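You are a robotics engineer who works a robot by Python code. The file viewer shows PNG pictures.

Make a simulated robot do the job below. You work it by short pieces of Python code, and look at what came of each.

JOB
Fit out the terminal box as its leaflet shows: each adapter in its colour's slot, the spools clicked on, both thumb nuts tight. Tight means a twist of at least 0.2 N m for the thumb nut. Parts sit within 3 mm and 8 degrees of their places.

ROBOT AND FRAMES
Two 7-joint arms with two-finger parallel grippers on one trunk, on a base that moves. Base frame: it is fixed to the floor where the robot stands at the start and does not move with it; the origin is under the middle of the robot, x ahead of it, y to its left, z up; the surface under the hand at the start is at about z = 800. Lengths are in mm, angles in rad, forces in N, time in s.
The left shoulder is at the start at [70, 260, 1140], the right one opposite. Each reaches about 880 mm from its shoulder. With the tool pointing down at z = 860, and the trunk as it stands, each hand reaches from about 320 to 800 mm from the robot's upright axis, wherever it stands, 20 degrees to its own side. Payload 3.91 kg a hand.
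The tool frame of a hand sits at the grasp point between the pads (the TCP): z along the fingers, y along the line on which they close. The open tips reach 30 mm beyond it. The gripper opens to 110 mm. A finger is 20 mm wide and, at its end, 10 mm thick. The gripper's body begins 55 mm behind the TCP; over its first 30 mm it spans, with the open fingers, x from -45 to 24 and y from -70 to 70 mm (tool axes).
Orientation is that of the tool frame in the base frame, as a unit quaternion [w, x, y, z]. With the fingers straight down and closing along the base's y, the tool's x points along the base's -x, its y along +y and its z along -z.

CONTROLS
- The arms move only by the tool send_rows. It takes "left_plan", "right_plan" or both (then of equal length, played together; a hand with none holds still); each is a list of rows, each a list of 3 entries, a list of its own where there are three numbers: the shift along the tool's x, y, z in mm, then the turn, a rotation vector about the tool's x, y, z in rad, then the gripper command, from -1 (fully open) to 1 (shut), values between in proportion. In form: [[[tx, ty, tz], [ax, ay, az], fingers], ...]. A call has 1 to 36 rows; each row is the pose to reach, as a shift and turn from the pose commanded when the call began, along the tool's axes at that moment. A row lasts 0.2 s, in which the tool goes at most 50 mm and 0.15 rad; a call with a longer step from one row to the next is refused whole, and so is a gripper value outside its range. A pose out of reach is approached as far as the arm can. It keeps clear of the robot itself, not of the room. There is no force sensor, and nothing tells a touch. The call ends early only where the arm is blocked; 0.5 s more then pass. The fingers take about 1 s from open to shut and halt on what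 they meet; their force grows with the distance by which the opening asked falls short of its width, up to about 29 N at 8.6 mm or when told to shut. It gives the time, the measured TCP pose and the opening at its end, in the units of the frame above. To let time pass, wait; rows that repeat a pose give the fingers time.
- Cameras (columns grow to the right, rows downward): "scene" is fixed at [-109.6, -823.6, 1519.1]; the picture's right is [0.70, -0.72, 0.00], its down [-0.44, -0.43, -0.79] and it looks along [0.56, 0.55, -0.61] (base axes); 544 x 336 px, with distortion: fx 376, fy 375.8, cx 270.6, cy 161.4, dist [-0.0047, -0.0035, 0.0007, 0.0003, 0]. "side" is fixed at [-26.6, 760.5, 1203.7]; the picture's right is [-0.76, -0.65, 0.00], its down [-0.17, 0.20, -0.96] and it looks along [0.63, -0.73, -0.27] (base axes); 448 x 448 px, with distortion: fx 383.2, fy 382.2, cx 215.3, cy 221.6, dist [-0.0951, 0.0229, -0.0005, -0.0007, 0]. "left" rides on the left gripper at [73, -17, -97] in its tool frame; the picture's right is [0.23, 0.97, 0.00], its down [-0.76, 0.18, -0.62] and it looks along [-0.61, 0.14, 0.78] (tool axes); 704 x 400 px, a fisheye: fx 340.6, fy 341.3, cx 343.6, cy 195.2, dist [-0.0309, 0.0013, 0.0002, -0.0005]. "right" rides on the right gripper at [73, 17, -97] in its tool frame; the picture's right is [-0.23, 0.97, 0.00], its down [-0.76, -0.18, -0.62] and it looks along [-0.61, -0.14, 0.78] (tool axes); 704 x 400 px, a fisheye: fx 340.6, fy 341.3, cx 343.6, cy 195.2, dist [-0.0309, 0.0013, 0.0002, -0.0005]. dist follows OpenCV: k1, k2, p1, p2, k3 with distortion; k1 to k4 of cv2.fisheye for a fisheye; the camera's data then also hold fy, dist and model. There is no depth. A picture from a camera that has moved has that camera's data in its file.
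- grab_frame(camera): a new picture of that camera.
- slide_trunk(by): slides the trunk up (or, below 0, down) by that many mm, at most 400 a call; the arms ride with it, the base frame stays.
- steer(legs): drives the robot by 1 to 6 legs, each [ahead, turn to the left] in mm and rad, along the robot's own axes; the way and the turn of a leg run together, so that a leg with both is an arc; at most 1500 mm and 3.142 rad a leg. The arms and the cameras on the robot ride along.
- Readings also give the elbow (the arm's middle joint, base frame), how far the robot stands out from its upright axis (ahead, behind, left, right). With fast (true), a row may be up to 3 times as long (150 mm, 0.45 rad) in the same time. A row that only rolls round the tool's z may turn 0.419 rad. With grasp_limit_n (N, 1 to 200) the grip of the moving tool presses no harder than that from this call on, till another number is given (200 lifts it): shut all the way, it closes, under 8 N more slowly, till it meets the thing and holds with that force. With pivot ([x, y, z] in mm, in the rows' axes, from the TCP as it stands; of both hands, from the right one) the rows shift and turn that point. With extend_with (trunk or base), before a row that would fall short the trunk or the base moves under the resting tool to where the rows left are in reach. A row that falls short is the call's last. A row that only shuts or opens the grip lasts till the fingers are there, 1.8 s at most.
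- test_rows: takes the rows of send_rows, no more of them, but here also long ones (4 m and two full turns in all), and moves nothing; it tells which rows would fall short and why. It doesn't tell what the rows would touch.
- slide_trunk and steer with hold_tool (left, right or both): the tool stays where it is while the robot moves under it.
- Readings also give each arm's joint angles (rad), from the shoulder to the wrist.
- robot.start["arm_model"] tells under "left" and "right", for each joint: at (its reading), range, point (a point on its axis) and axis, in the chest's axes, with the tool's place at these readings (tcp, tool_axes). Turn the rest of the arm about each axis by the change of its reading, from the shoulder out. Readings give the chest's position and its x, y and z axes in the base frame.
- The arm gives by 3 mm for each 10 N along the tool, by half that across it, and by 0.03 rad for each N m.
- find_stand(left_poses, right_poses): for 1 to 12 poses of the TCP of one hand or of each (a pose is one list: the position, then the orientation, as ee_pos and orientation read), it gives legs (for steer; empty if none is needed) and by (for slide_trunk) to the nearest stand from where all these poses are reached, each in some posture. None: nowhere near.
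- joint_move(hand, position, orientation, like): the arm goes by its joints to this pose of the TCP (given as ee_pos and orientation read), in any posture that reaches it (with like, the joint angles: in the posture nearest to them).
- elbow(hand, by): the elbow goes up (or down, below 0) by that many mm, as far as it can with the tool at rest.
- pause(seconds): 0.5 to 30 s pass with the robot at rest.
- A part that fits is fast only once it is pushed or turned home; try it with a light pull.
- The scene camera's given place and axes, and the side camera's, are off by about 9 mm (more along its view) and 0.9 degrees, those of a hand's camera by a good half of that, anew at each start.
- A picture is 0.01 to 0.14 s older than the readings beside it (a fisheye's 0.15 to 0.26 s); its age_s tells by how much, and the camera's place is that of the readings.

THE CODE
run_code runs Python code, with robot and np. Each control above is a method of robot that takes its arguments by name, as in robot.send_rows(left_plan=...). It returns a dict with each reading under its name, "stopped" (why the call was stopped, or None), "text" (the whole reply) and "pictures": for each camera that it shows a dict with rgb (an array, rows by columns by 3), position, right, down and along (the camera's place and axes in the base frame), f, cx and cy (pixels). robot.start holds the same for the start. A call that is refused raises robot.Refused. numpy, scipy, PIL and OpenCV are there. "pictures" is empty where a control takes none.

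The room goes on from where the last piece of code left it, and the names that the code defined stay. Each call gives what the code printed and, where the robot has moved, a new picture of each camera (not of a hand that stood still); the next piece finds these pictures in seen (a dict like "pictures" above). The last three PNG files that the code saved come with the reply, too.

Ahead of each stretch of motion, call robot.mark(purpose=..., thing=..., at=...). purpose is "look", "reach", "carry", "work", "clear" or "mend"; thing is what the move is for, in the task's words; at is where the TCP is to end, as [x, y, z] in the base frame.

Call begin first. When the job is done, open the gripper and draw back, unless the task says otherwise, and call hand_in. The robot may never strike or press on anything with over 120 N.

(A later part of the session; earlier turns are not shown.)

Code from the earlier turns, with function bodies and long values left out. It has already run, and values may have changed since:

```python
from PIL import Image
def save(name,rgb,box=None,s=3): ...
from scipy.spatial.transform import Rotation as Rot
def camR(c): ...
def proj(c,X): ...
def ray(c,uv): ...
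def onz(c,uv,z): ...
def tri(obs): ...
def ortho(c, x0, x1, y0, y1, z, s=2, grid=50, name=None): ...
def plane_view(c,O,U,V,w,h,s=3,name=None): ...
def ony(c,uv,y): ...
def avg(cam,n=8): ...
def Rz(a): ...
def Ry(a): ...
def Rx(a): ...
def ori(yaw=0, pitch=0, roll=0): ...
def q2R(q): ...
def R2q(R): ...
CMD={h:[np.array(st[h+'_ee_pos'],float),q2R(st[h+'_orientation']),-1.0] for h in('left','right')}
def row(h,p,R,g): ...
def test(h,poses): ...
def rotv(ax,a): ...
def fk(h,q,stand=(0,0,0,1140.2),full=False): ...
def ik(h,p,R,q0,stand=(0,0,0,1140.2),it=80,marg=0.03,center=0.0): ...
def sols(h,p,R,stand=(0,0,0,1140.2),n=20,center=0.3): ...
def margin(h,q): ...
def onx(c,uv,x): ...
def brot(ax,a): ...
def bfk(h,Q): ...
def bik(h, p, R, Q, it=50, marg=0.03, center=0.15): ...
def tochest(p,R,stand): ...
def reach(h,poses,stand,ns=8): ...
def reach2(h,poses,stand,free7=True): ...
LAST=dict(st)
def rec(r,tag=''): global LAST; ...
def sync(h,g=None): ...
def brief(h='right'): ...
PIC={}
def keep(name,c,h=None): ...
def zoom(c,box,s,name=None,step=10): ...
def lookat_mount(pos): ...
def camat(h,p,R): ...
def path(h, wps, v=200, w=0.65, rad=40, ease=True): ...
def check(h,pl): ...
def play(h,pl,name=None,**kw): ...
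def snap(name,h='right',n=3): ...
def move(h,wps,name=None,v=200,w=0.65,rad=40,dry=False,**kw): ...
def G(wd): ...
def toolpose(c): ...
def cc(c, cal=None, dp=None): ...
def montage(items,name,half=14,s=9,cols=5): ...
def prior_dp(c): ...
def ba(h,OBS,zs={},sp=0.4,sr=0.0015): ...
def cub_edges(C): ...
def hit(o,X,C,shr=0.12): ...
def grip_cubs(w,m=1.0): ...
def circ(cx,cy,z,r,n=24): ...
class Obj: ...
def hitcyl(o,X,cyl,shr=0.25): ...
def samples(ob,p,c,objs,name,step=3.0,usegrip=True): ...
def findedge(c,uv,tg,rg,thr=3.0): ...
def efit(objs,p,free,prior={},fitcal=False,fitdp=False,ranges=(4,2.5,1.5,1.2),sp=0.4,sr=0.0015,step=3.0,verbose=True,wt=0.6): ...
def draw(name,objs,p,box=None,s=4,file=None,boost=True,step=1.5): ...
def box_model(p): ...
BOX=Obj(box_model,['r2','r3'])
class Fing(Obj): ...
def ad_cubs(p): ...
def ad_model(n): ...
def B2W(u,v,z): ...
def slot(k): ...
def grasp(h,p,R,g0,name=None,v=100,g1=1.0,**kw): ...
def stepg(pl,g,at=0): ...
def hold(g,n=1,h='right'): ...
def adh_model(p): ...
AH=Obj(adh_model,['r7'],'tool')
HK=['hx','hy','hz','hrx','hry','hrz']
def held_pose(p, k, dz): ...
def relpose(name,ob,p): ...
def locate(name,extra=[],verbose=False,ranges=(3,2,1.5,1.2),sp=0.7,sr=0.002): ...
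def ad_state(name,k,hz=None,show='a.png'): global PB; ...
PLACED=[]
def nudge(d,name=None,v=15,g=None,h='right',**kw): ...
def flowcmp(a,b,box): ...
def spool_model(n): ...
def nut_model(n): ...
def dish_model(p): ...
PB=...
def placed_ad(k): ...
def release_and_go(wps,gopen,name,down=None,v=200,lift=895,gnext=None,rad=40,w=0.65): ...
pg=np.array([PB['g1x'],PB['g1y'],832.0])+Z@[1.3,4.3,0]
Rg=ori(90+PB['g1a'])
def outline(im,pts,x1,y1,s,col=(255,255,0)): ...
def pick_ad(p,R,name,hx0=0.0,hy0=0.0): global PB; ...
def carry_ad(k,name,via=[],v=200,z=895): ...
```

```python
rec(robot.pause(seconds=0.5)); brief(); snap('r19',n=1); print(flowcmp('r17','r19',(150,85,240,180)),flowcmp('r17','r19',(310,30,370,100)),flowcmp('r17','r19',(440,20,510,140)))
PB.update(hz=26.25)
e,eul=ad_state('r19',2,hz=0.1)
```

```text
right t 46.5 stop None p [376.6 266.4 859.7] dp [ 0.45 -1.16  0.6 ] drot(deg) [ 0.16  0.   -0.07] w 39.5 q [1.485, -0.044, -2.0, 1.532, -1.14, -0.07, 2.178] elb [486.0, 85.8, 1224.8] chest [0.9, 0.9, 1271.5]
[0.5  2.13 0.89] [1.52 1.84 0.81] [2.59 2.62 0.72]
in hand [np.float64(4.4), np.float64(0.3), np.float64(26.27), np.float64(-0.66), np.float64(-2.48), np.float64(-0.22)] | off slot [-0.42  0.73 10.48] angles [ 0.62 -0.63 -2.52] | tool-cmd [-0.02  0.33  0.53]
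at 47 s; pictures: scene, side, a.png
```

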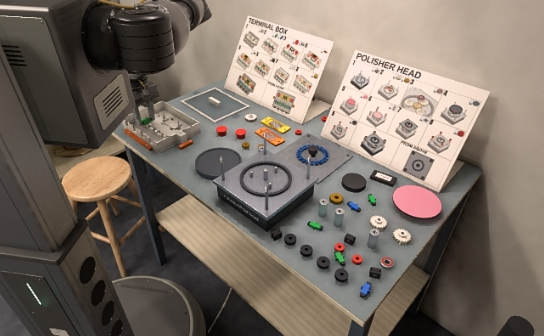

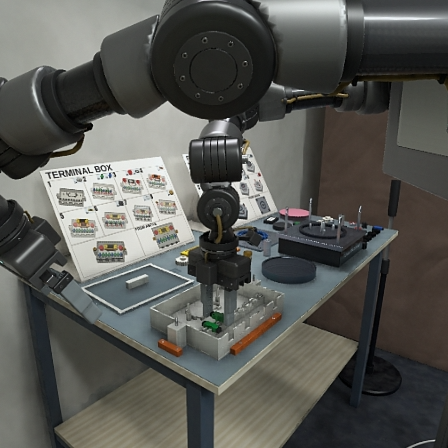

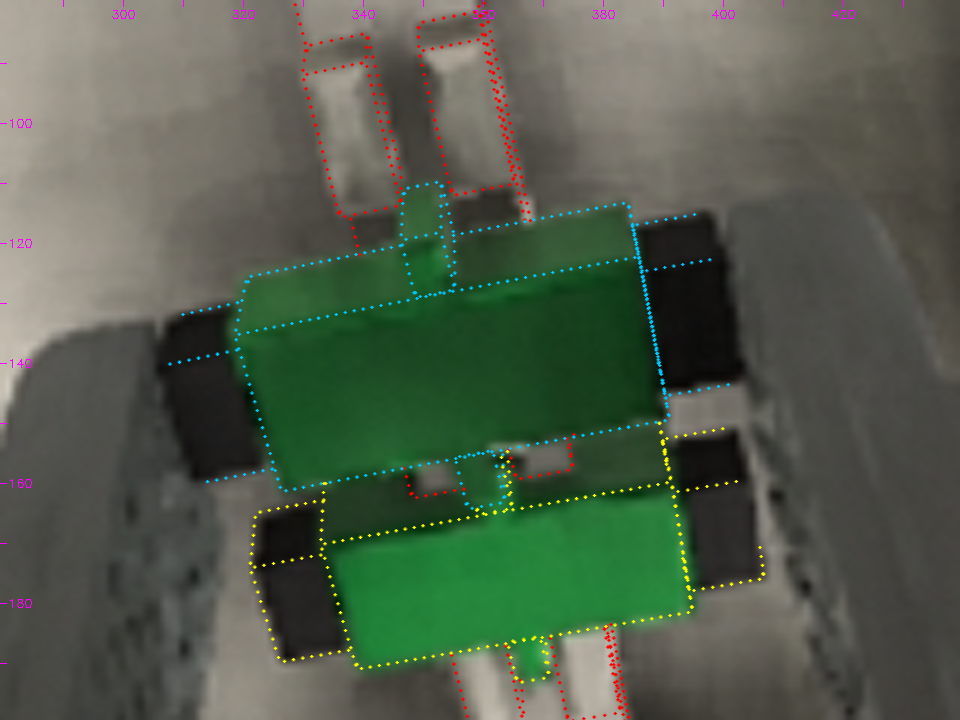

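```python
def settle(name,h='right',t=0.5):
    rec(robot.pause(seconds=t)); return snap(name,h,n=2)
def insert_ad(k,e,eul,name,press=0.8,bias=(-0.1,0.35)):
    c0,R0,g=CMD['right']; d=Rz(PB['byaw'])@np.array([bias[0]-e[0],bias[1]-e[1],-e[2]-press])
    R1=Rz(-eul[0])@R0 if abs(eul[0])>0.9 else R0
    robot.mark(purpose='carry',thing='adapter',at=(c0+d).tolist())
    pl=[(c0+[d[0],d[1],-1],R1,g),(c0+[d[0],d[1],-3],R1,g),(c0+[d[0],d[1],(-3+d[2])/2],R1,g),(c0+d,R1,g)]
    play('right',pl); settle(name)
    return ad_state(name,k,hz=0.6)
insert_ad(2,e,eul,'r20')
```

```text
right t 47.6 stop None p [377.2 267.8 849.6] dp [0.72 0.61 1.78] drot(deg) [ 0.    0.   -0.07] w 39.5 q [1.464, -0.047, -2.011, 1.508, -1.131, -0.079, 2.161] elb [483.9, 85.0, 1218.2] chest [0.1, 0.8, 1269.6]
in hand [np.float64(4.69), np.float64(0.26), np.float64(25.71), np.float64(-0.61), np.float64(-0.74), np.float64(-0.53)] | off slot [-0.5   0.    1.11] angles [ 0.93 -0.64 -0.71] | tool-cmd [-0.43  0.45  1.88]
at 48 s; pictures: scene, right, side, a.png
```

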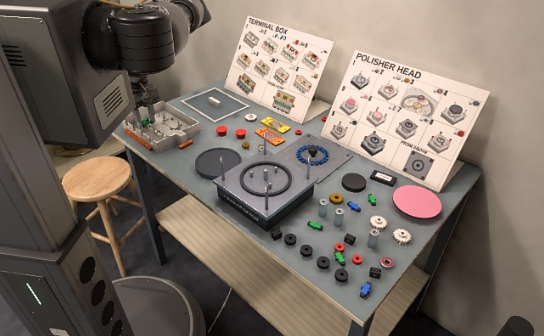

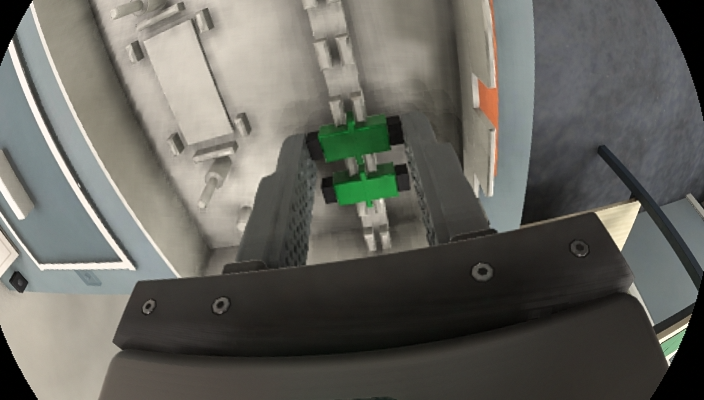

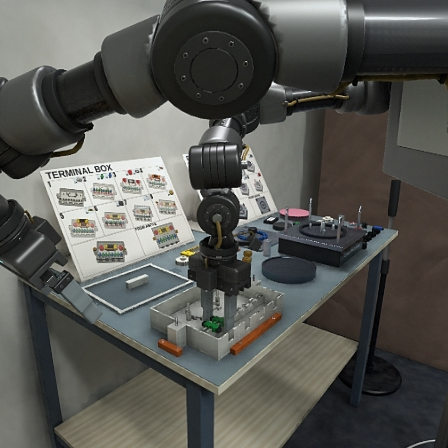

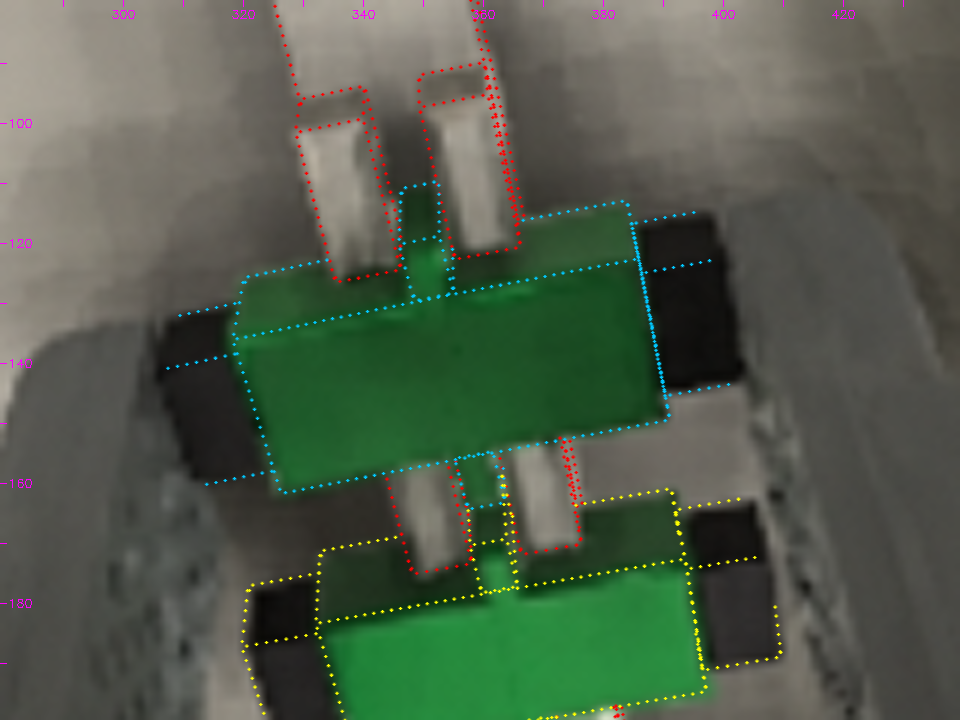

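```python
PLACED.append(placed_ad(2))
c=cc(PIC['r0'],dp=prior_dp(PIC['r0']))
ortho(c,400,780,-680,-360,808,3,20,'a.png'); 
ortho(PIC['s1'],300,780,-690,-350,808,2.6,20,'b.png');
```

```text
at 48 s; pictures: a.png, b.png
```

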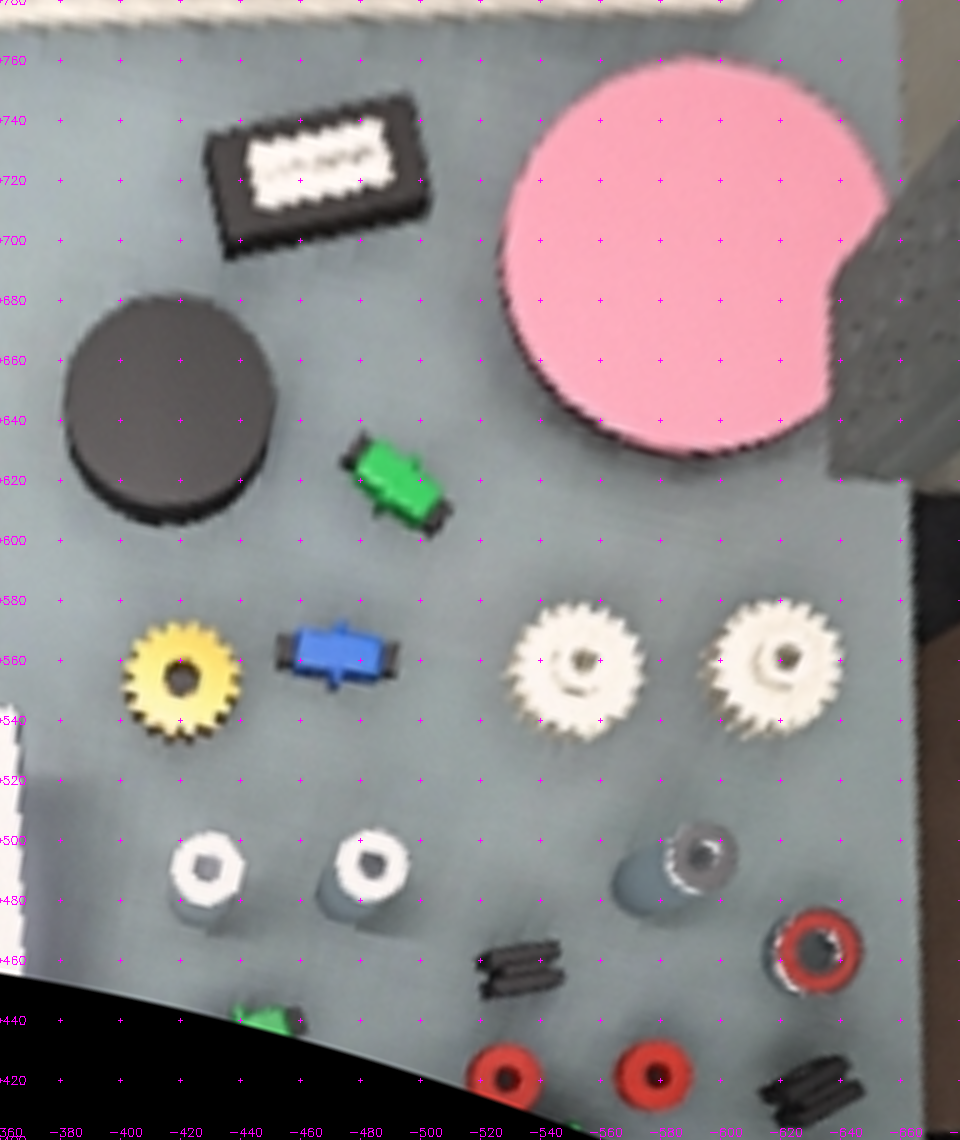

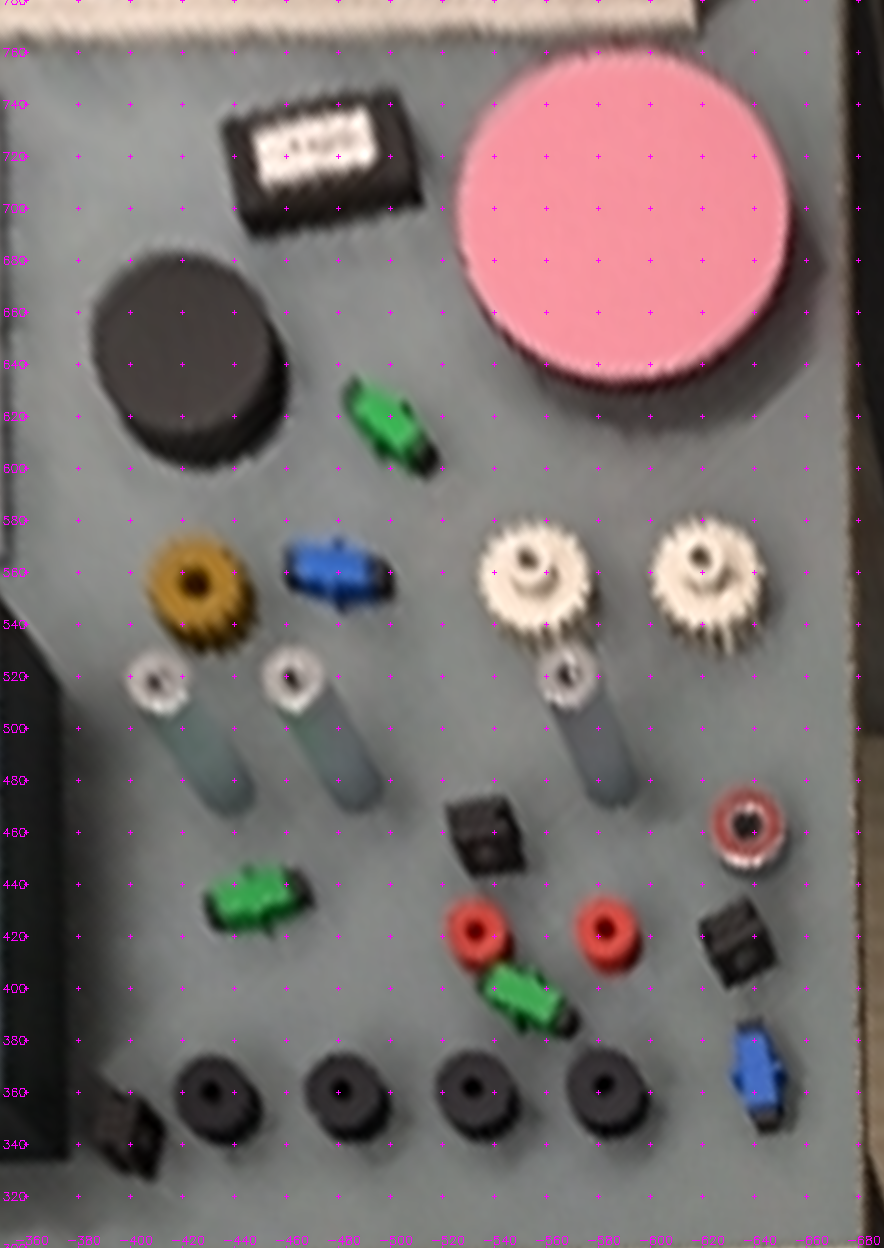

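```python
PB.update(g3x=619,g3y=-492,g3a=54.6,b1x=561,b1y=-472,b1a=85,g4x=434,g4y=-443,g4a=103,g5x=397,g5y=-548,g5a=60,b2x=368,b2y=-637,b2a=8)
def out_via(yaw):  # from the box to the right side, behind the posts
    f=lambda s: ori(91+(yaw-91)*s)
    return [((540,120,920),f(0.2),0),((625,-90,925),f(0.5),0),((625,-380,925),f(0.9),0)]
pg=np.array([PB['g3x'],PB['g3y'],832.0]); yaw=90+PB['g3a']; Rg=ori(yaw)
robot.mark(purpose='reach',thing='green adapter',at=pg.tolist())
r=release_and_go(out_via(yaw)+[(pg+[0,0,63],Rg,0),(pg+[0,0,35],Rg,0,100)],G(48),None,v=235)
if r: settle('r21')
```

```text
right t 54.0 stop None p [ 618.8 -493.6  867.6] dp [-0.2 -1.6  0.6] drot(deg) [-0.14 -0.07  0.02] w 47.7 q [1.669, 1.702, -2.229, 1.3, -1.021, 0.129, -0.686] elb [412.5, -490.4, 1247.7] chest [0.3, 0.4, 1272.4]
at 55 s; pictures: scene, right, side
```

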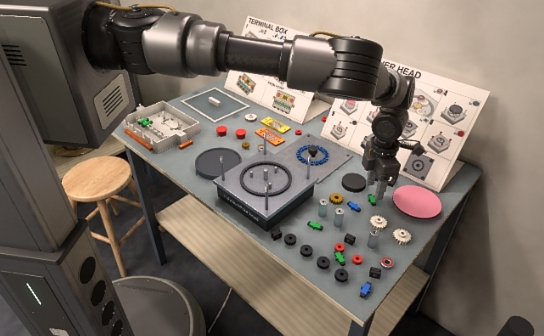

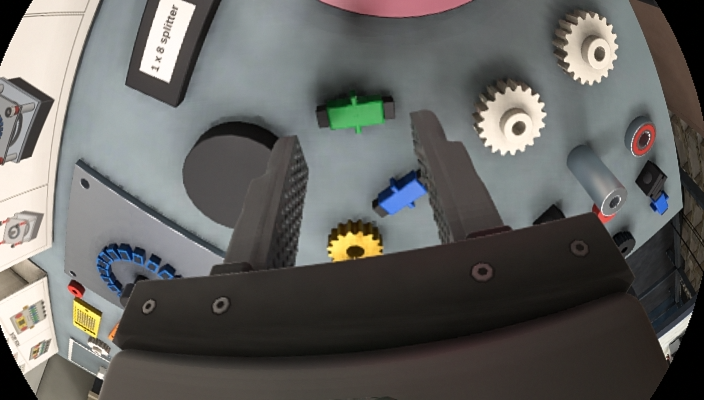

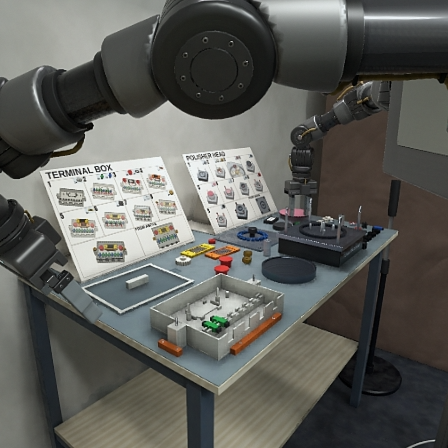

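```python
def fit_ad(n,name,show=None):
    global PB
    o=Obj(ad_model(n),[name]); PB=efit([o],PB,[n+'x',n+'y',n+'a'],ranges=(7,5,3,2,1.5),step=2)
    if show: draw(name,[o],PB,None,5,show)
    return o
def aim_ad(n,name,off=(0,0)):
    c=cc(PIC[name]); err=c['tp']-PIC[name]['cmd'][0]; Z=Rz(PB[n+'a'])
    R=ori(90+PB[n+'a'])
    if (R@PIC[name]['cmd'][1].T)[0,0]<0: R=ori(270+PB[n+'a'])
    p=np.array([PB[n+'x']-err[0],PB[n+'y']-err[1],832.0])+Z@[off[0],off[1],0]
    return p,R
def back_via(R0):
    y0=np.degrees(np.arctan2(-R0[1,0],-R0[0,0])); y0=(y0+80)%360-80; f=lambda s: ori(y0+(91-y0)*s)
    return [((625,-380,925),f(0.1)),((625,-90,925),f(0.5)),((540,120,920),f(0.8))]
def carry_ad(k,name,via=[],v=235,z=895):
    q=dict(PB,hrx=0,hry=0); pt,Rt=held_pose(q,k,9.5); g=CMD['right'][2]; c0=CMD['right'][0]
    robot.mark(purpose='carry',thing='adapter',at=(pt-[0,0,9.5]).tolist())
    r=move('right',[((c0[0],c0[1],z),CMD['right'][1],g,130)]+[(a,b,g) for a,b in via]+[((pt[0],pt[1],900),Rt,g),(pt,Rt,g,90)],None,v=v,rad=40)
    if r is None: return None
    settle(name); return ad_state(name,k,hz=0.1)
fit_ad('g3','r21'); fit_ad('b1','r21')
p,R=aim_ad('g3','r21'); print(p)
if pick_ad(p,R,'r22'):
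    e,eul=carry_ad(3,'r23',back_via(R))
```

```text
g3x=618.25(0.05) g3y=-493.62(0.05) g3a=50.80(0.20)
fit [('r21', 211, 0.4)]
b1x=561.24(0.06) b1y=-473.60(0.08) b1a=84.59(0.30)
fit [('r21', 144, 0.23)]
[ 618.93 -492.46  832.  ]
right t 57.5 stop None p [ 619.7 -492.3  833. ] dp [0.77 0.16 1.  ] drot(deg) [-0.03  0.25 -0.21] w 39.3 q [1.597, 1.618, -2.388, 1.262, -0.808, 0.216, -0.525] elb [434.1, -476.5, 1246.9] chest [0.3, 0.6, 1272.4]
hx=0.06(0.17) hy=-0.21(0.06) hz=26.75(0.26) hrx=0.08(0.44) hry=0.42(0.43) hrz=0.42(0.32)
fit [('r22', 192, 0.39)]
right t 62.7 stop None p [376.6 238.8 856.9] dp [-0.13  0.75 -2.22] drot(deg) [0.16 0.16 0.01] w 39.5 q [1.445, 0.038, -1.948, 1.642, -1.194, -0.152, 2.194] elb [505.5, 62.2, 1213.0] chest [0.5, 1.1, 1271.6]
in hand [np.float64(0.17), np.float64(0.36), np.float64(26.78), np.float64(-0.46), np.float64(-1.24), np.float64(-0.16)] | off slot [-1.09  0.41  9.05] angles [ 0.81 -0.59 -1.45] | tool-cmd [-0.42  0.3  -0.42]
at 63 s; pictures: scene, right, side, a.png
```

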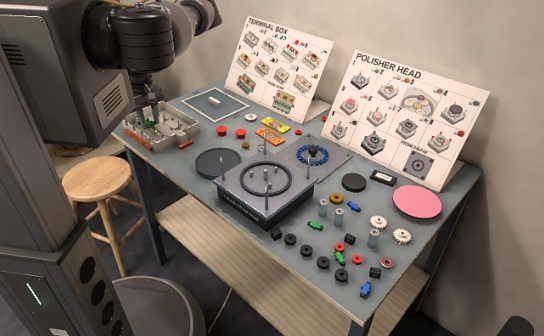

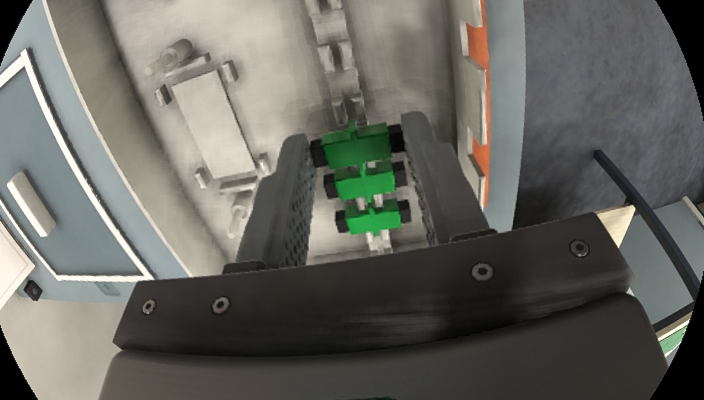

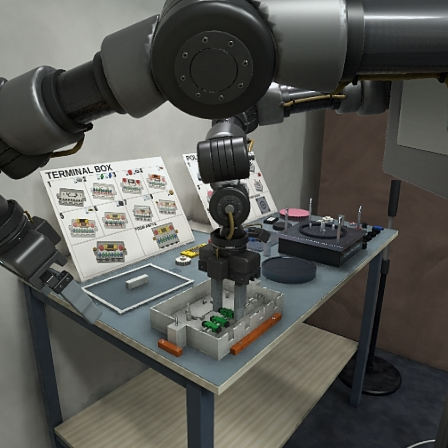

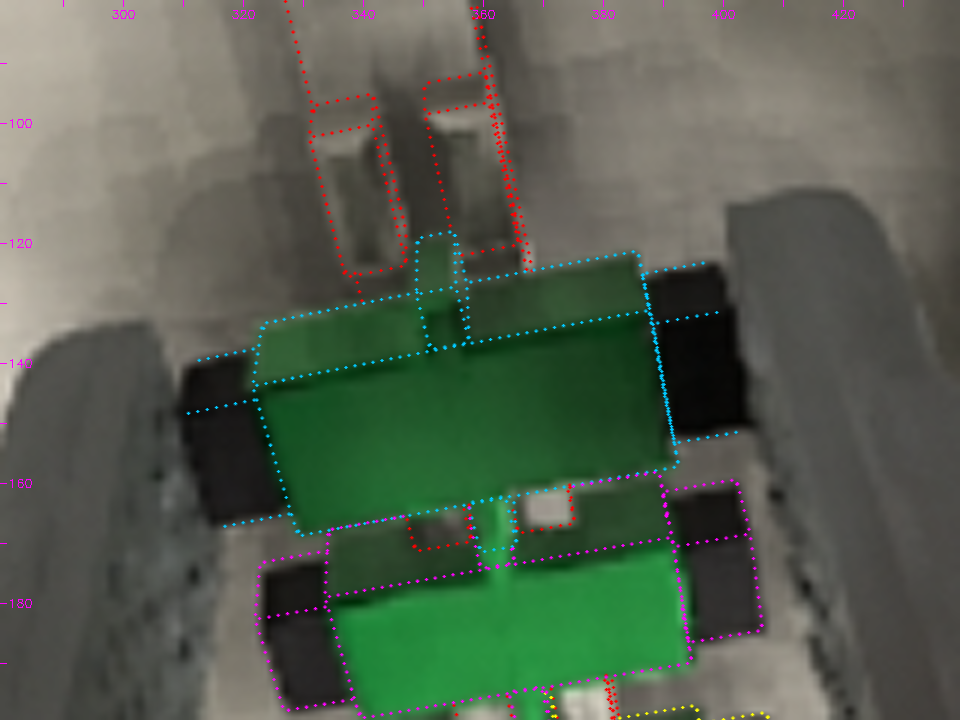

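```python
e2,eul2=insert_ad(3,e,eul,'r24')
def gear_model(n,r='gr_',h='gh_'):
    return lambda p: dict(R=np.eye(3),t=[p[n+'x'],p[n+'y'],p['z0']],cubs=[],cyl=[(0,0,0,p[n+'h'],p[n+'r'])])
print(tri([(cc(PIC['r21']),(355,251.5)),(cc(PIC['r0'],dp=prior_dp(PIC['r0'])),(359,76.5))]))
im=ortho(cc(PIC['r21']),520,600,-510,-410,812,7,10,'b.png')
```

```text
right t 64.5 stop None p [377.3 237.4 850.1] dp [-0.42 -0.61  0.83] drot(deg) [0.32 0.17 0.01] w 39.5 q [1.429, 0.037, -1.957, 1.623, -1.182, -0.161, 2.176] elb [504.3, 64.5, 1205.3] chest [-0.6, 0.3, 1272.4]
in hand [np.float64(-0.05), np.float64(0.35), np.float64(26.88), np.float64(-0.87), np.float64(-1.72), np.float64(-0.61)] | off slot [-0.15  0.36  0.79] angles [ 1.25 -0.99 -1.91] | tool-cmd [-0.43  0.07  1.27]
(array([ 551.67, -420.58,  811.91]), [array([-0.7,  0.2]), array([-0.3, -0.2])])
at 65 s; pictures: scene, right, side, a.png, b.png
```

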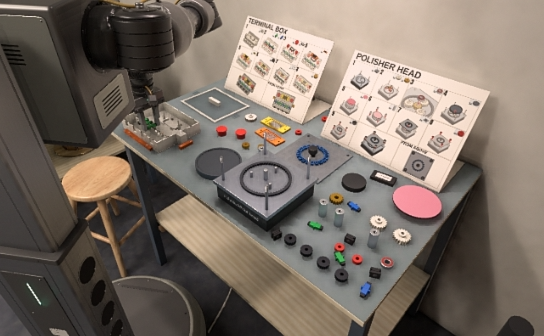

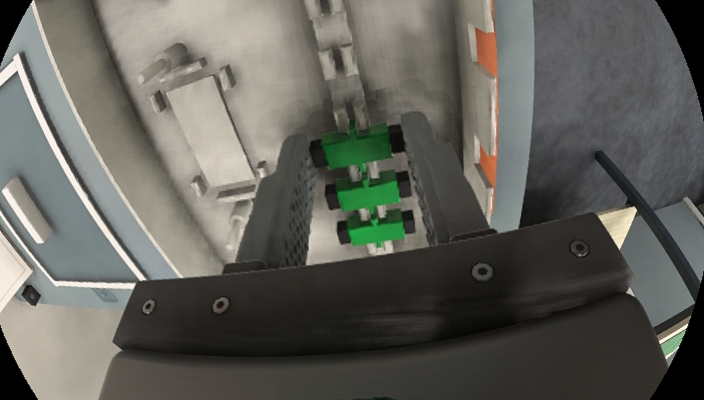

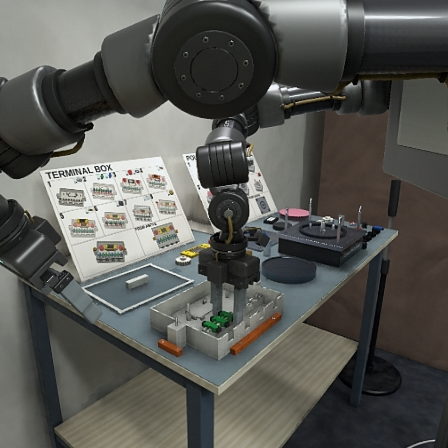

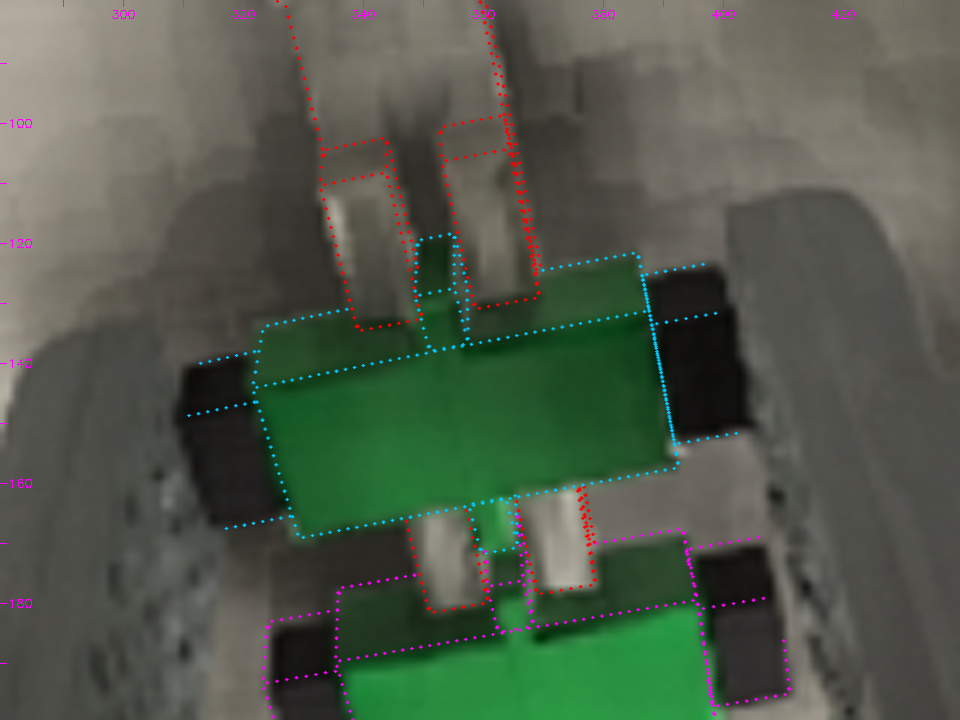

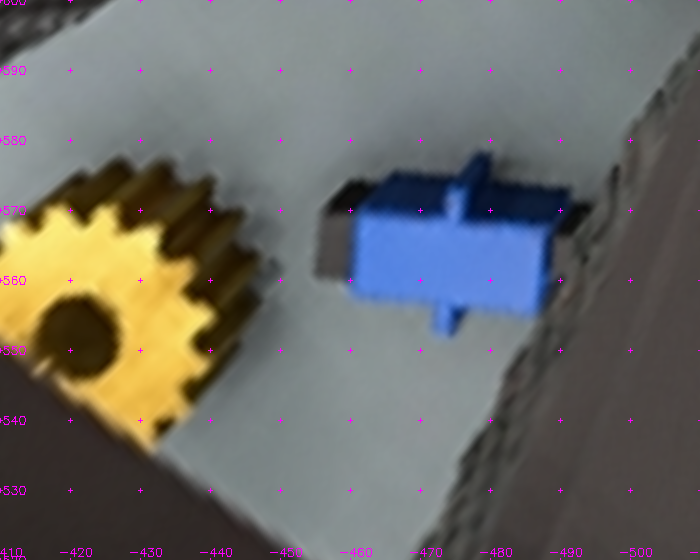

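```python
PLACED.append(placed_ad(3))
def go_ad(n,name,off=(0,0),wd=47,yaw=None,extra=[]):
    yaw=90+PB[n+'a'] if yaw is None else yaw; Rg=ori(yaw); pg=np.array([PB[n+'x'],PB[n+'y'],832.0])+Rz(PB[n+'a'])@[off[0],off[1],0]
    robot.mark(purpose='reach',thing=('blue' if n[0]=='b' else 'green')+' adapter',at=pg.tolist())
    r=release_and_go(out_via(yaw)+extra+[(pg+[0,0,75],Rg,0),(pg+[0,0,25],Rg,0,100)],G(wd),None,v=235)
    if r: settle(name)
    return r
def fingers_on(name,p,R,wd,z,box,s=7,file='a.png'):
    c=cc(PIC[name]); err=c['tp']-PIC[name]['cmd'][0]; x0,x1,y0,y1=box; im=ortho(c,x0,x1,y0,y1,z,s,10)
    for sg in(1,-1): outline(im,[(p+err+R@[b,sg*a,0])[:2] for a,b in((wd/2,-10),(wd/2+10,-10),(wd/2+10,10),(wd/2,10))],x1,y1,s)
    Image.fromarray(im).save(file)
if go_ad('b1','r25',(-1.3,-4)):
    fit_ad('b1','r25'); p,R=aim_ad('b1','r25',(-1.3,-4)); print(p-CMD['right'][0])
    fingers_on('r25',p,R,47,812,(520,600,-530,-410))
```

```text
right t 71.0 stop None p [ 564.9 -475.8  856. ] dp [-0.2  -0.53 -1.  ] drot(deg) [ 0.01  0.11 -0.32] w 46.7 q [1.602, 1.82, -2.187, 1.541, -0.988, 0.012, -1.121] elb [373.5, -512.3, 1252.6] chest [0.9, -0.4, 1272.6]
b1x=561.93(0.05) b1y=-473.05(0.04) b1a=84.32(0.19)
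fit [('r25', 244, 0.35)]
[  0.96   1.37 -25.  ]
at 72 s; pictures: scene, right, side, a.png
```

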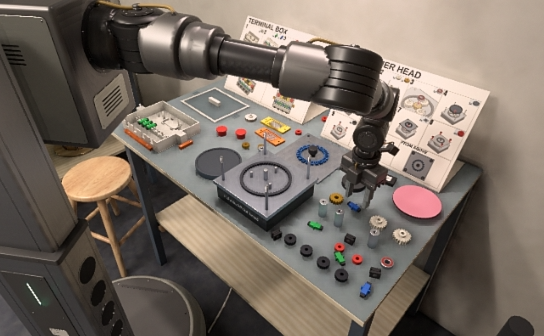

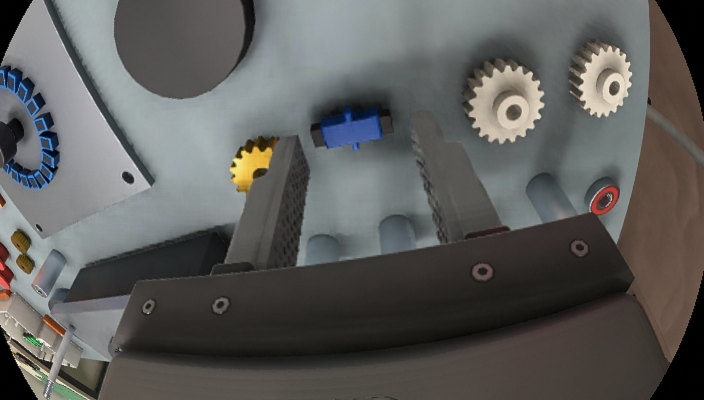

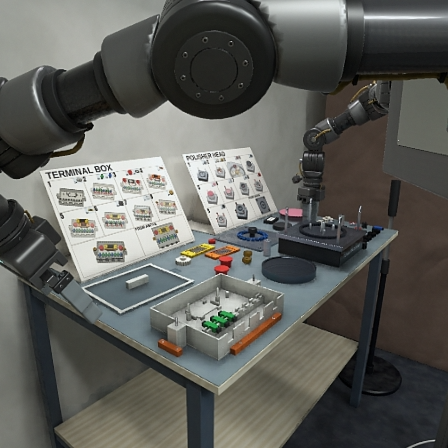

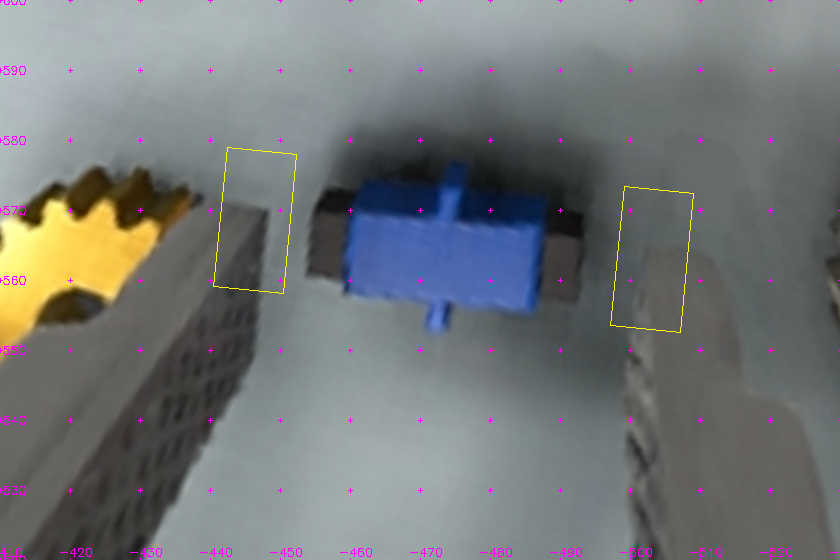

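```python
if pick_ad(p+[0,-0.4,0],R,'r26',hx0=-4):
    draw('r26',[AH],PB,(200,80,440,220),4,'b.png')
    e,eul=carry_ad(4,'r27',back_via(R),z=900)
```

```text
right t 73.8 stop None p [ 564.9 -473.7  831.1] dp [-1.16  0.61 -0.9 ] drot(deg) [-0.11  0.01 -0.05] w 39.9 q [1.571, 1.754, -2.309, 1.504, -0.834, 0.044, -1.077] elb [395.1, -500.4, 1252.6] chest [0.2, 1.7, 1274.9]
hx=-5.08(0.18) hy=-0.47(0.07) hz=26.15(0.26) hrx=-0.06(0.43) hry=0.26(0.41) hrz=0.14(0.31)
fit [('r26', 187, 0.43)]
right t 79.0 stop None p [378.8 207.9 857.9] dp [ 1.61 -0.01 -0.63] drot(deg) [ 0.   -0.16  0.29] w 39.4 q [1.457, 0.091, -1.974, 1.759, -1.185, -0.187, 2.251] elb [518.2, 47.5, 1213.6] chest [-0.6, 0.8, 1271.8]
in hand [np.float64(-5.24), np.float64(0.23), np.float64(26.15), np.float64(-0.66), np.float64(-2.85), np.float64(-0.32)] | off slot [-1.25  0.67  9.61] angles [ 0.95 -0.58 -2.81] | tool-cmd [-0.5   0.29  0.1 ]
at 79 s; pictures: scene, right, side, b.png, a.png
```

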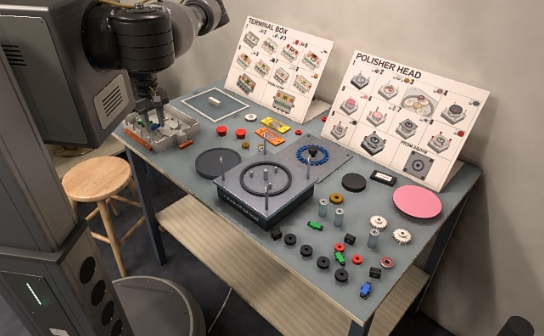

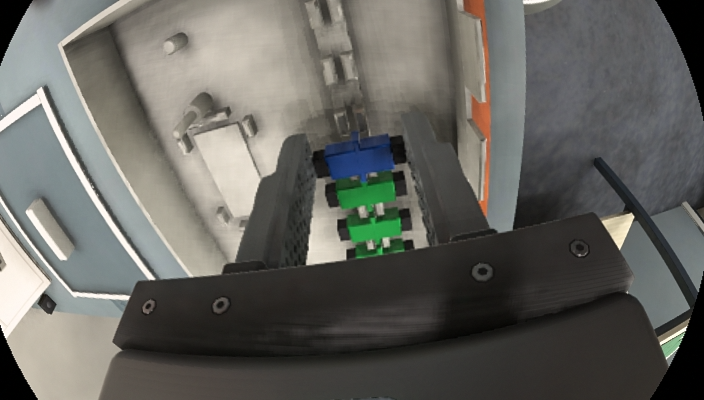

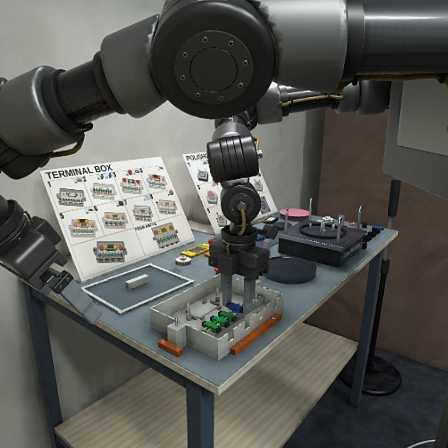

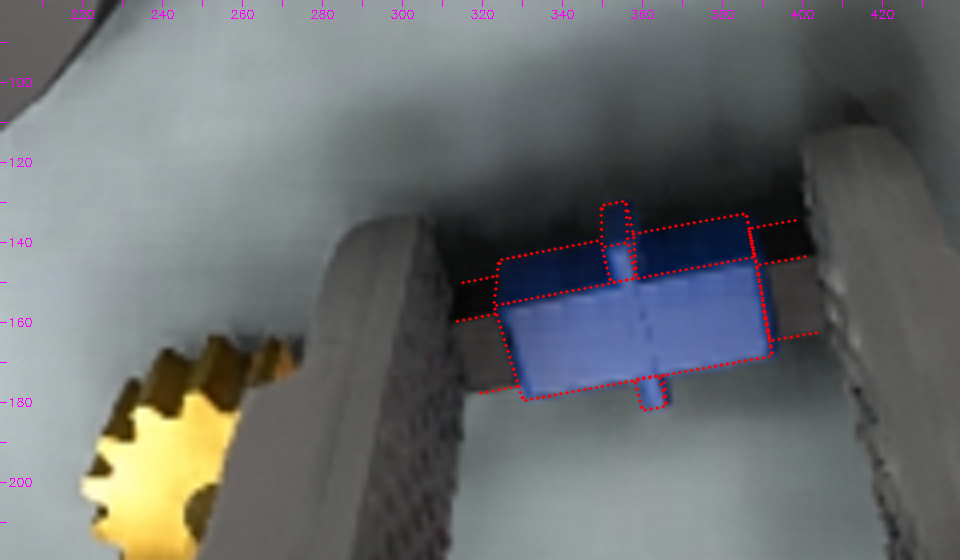

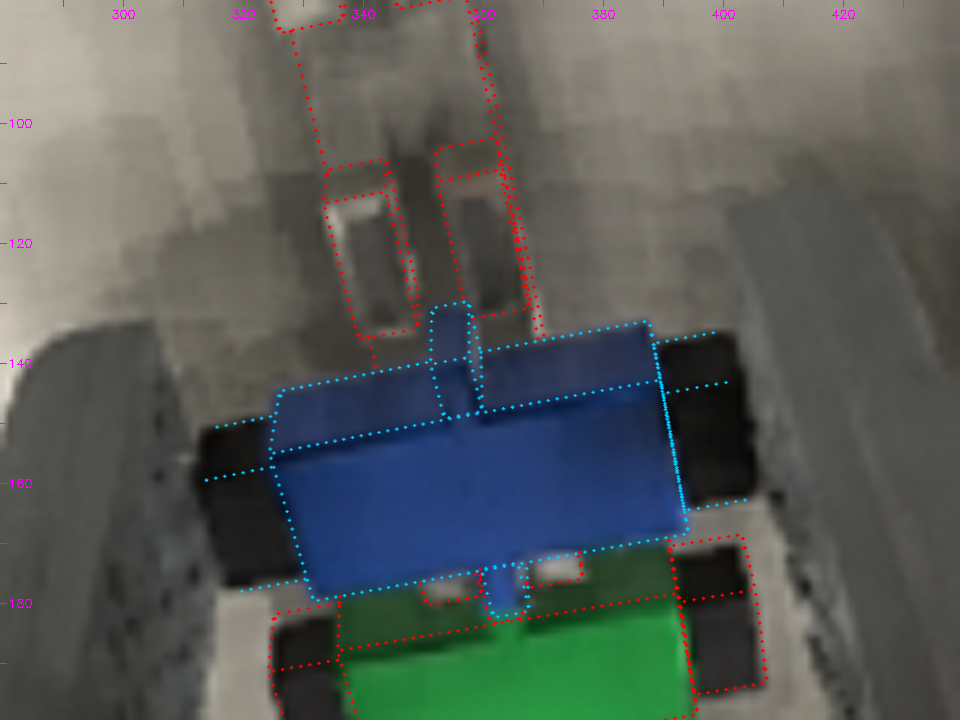

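```python
e2,eul2=insert_ad(4,e,eul,'r28')
r0c=cc(PIC['r0'],dp=prior_dp(PIC['r0']))
print('post FR top',tri([(r0c,(411,45.5)),(cc(PIC['r25']),(49,393))]),'base',tri([(r0c,(426,62)),(cc(PIC['r25']),(72,331))]))
print('post FL top',tri([(r0c,(568,44)),(PIC['s1'],(110+620/4,10+492/4))]))
for uv in((445,587),(620,492),(795,590),(625,703)): print(onz(PIC['s1'],(110+uv[0]/4,10+uv[1]/4),944))
```

```text
right t 80.5 stop None p [377.8 208.4 849.5] dp [-0.55  0.78  1.38] drot(deg) [ 0.    0.   -0.06] w 39.4 q [1.438, 0.091, -1.979, 1.74, -1.178, -0.199, 2.253] elb [516.1, 42.3, 1208.4] chest [-0.2, 0.5, 1271.8]
in hand [np.float64(-4.89), np.float64(0.21), np.float64(25.6), np.float64(-0.77), np.float64(-2.57), np.float64(-0.32)] | off slot [-0.18  0.23  1.09] angles [-0.28 -0.66 -2.54] | tool-cmd [-0.72  0.53  1.44]
post FR top (array([ 526.5 , -343.3 ,  933.64]), [array([22.7, 32.7]), array([72.8, 16.6])]) base (array([ 540.09, -331.11,  898.43]), [array([12.3, 15.6]), array([36.9,  7.5])])
post FL top (array([ 501.4 , -196.61,  942.32]), [array([-5.8,  1.8]), array([-2.2, -1.4])])
[ 345.17 -205.01  944.  ]
[ 499.12 -207.6   944.  ]
[ 497.39 -365.37  944.  ]
[ 346.51 -364.22  944.  ]
at 81 s; pictures: scene, right, side, a.png
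```

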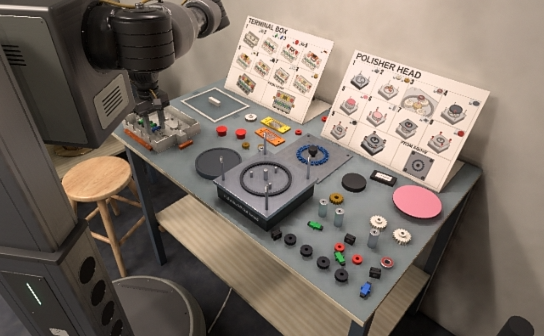

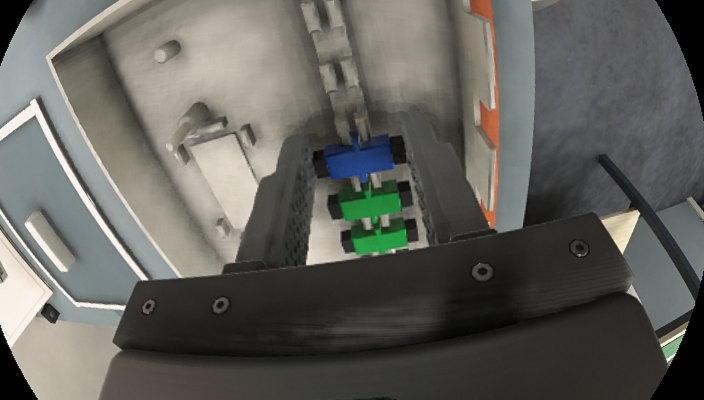

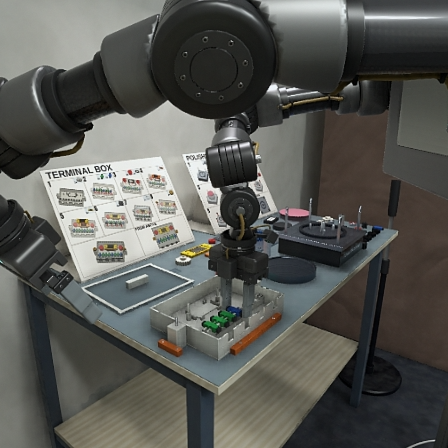

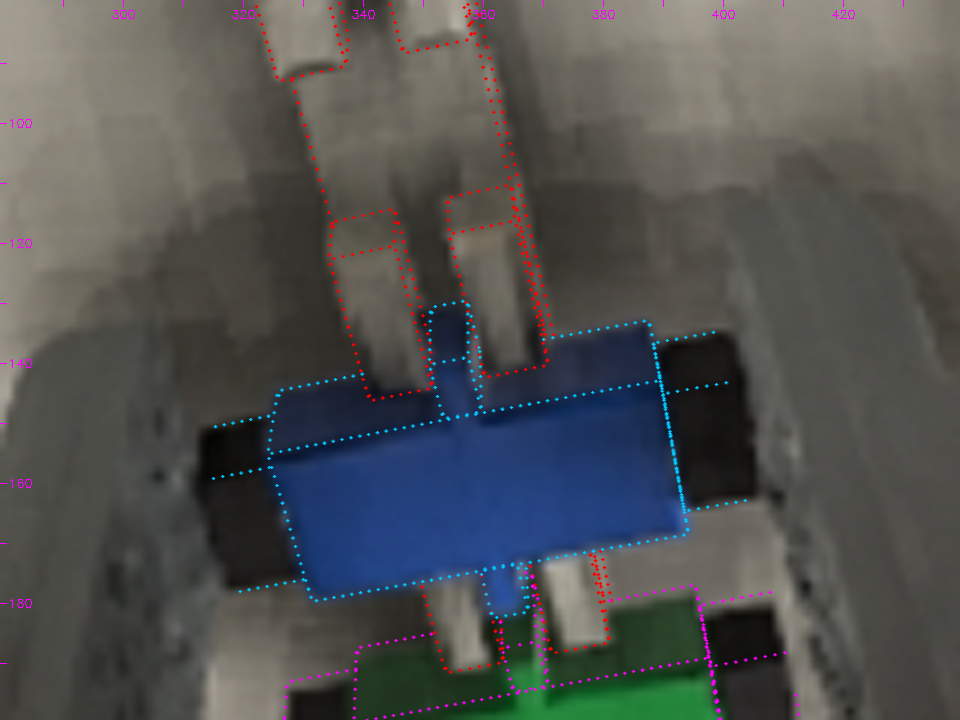

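```python
PLACED.append(placed_ad(4))
def carry_ad(k,name,via=[],v=235,z=895):
    q=dict(PB,hrx=0,hry=0,hy=0.3,hrz=PB['hrz']*0.5-0.15); pt,Rt=held_pose(q,k,9.5); pt=pt+[0.35,-0.1,0]; Rt=Rz(-0.25)@Rt; g=CMD['right'][2]; c0=CMD['right'][0]
    robot.mark(purpose='carry',thing='adapter',at=(pt-[0,0,9.5]).tolist())
    r=move('right',[((c0[0],c0[1],z),CMD['right'][1],g,130)]+[(a,b,g) for a,b in via]+[((pt[0],pt[1],900),Rt,g),(pt,Rt,g,90)],None,v=v,rad=40)
    if r is None: return None
    settle(name); return ad_state(name,k,hz=0.1)
PB.update(g4x=434,g4y=-441)
if go_ad('g4','r29',yaw=13,wd=50,extra=[((580,-455,925),ori(13),0)]):
    fit_ad('g4','r29','a.png'); p,R=aim_ad('g4','r29'); print(p-CMD['right'][0])
```

```text
right t 87.4 stop None p [ 433.4 -440.1  856.9] dp [-0.6  0.9 -0.1] drot(deg) [-0.09 -0.24  0.21] w 49.5 q [1.597, 2.115, -2.211, 2.005, -1.0, -0.262, 1.785] elb [265.2, -541.2, 1247.8] chest [0.1, -1.6, 1273.0]
g4x=433.21(0.04) g4y=-441.94(0.04) g4a=106.84(0.17)
fit [('r29', 233, 0.27)]
[ -0.01  -0.97 -25.  ]
at 88 s; pictures: scene, right, side, a.png
```

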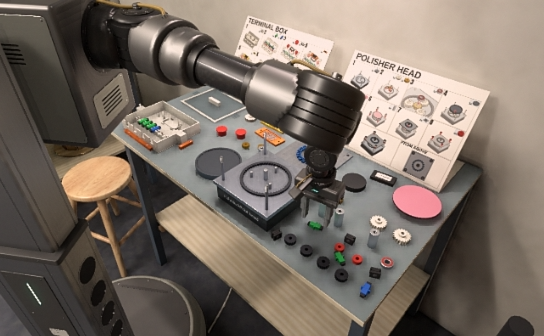

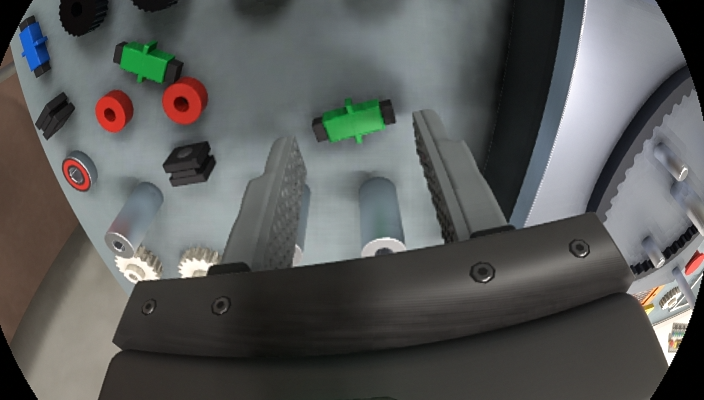

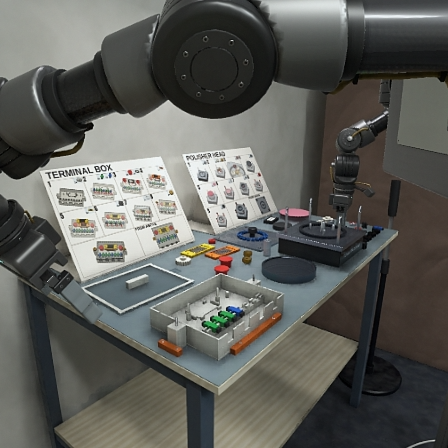

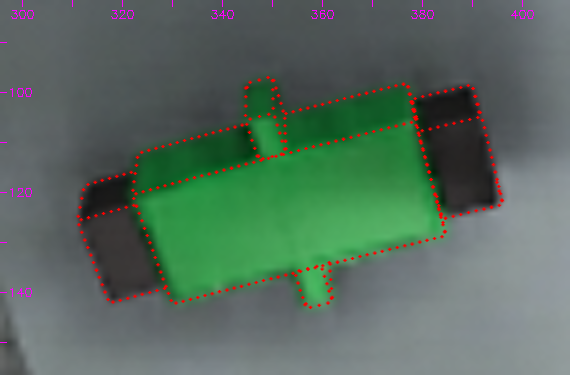

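```python
if pick_ad(p,R,'r30'):
    e,eul=carry_ad(5,'r31',[((580,-455,925),R)]+back_via(R),z=925)
```

```text
right t 90.2 stop None p [ 436.7 -442.3  831. ] dp [ 2.71 -0.33 -1.  ] drot(deg) [ 0.    0.   -0.29] w 39.8 q [1.637, 2.08, -2.33, 1.948, -0.915, -0.271, 1.693] elb [279.2, -542.2, 1239.1] chest [0.5, -1.4, 1272.9]
hx=1.25(0.13) hy=0.30(0.03) hz=26.00(0.22) hrx=-0.37(0.32) hry=-0.17(0.35) hrz=-0.25(0.22)
fit [('r30', 247, 0.24)]
right t 96.0 stop None p [378.2 189.6 859.5] dp [-0.54  0.43  1.12] drot(deg) [ 0.    0.   -0.33] w 39.8 q [1.45, 0.138, -1.969, 1.827, -1.196, -0.218, 2.29] elb [524.6, 32.4, 1212.3] chest [1.1, 0.6, 1271.2]
in hand [np.float64(1.3), np.float64(0.26), np.float64(26.02), np.float64(-0.71), np.float64(-1.57), np.float64(-0.23)] | off slot [ 0.31  0.25 10.3 ] angles [-0.4  -0.76 -1.72] | tool-cmd [0.01 0.2  0.82]
at 97 s; pictures: scene, right, side, a.png
```

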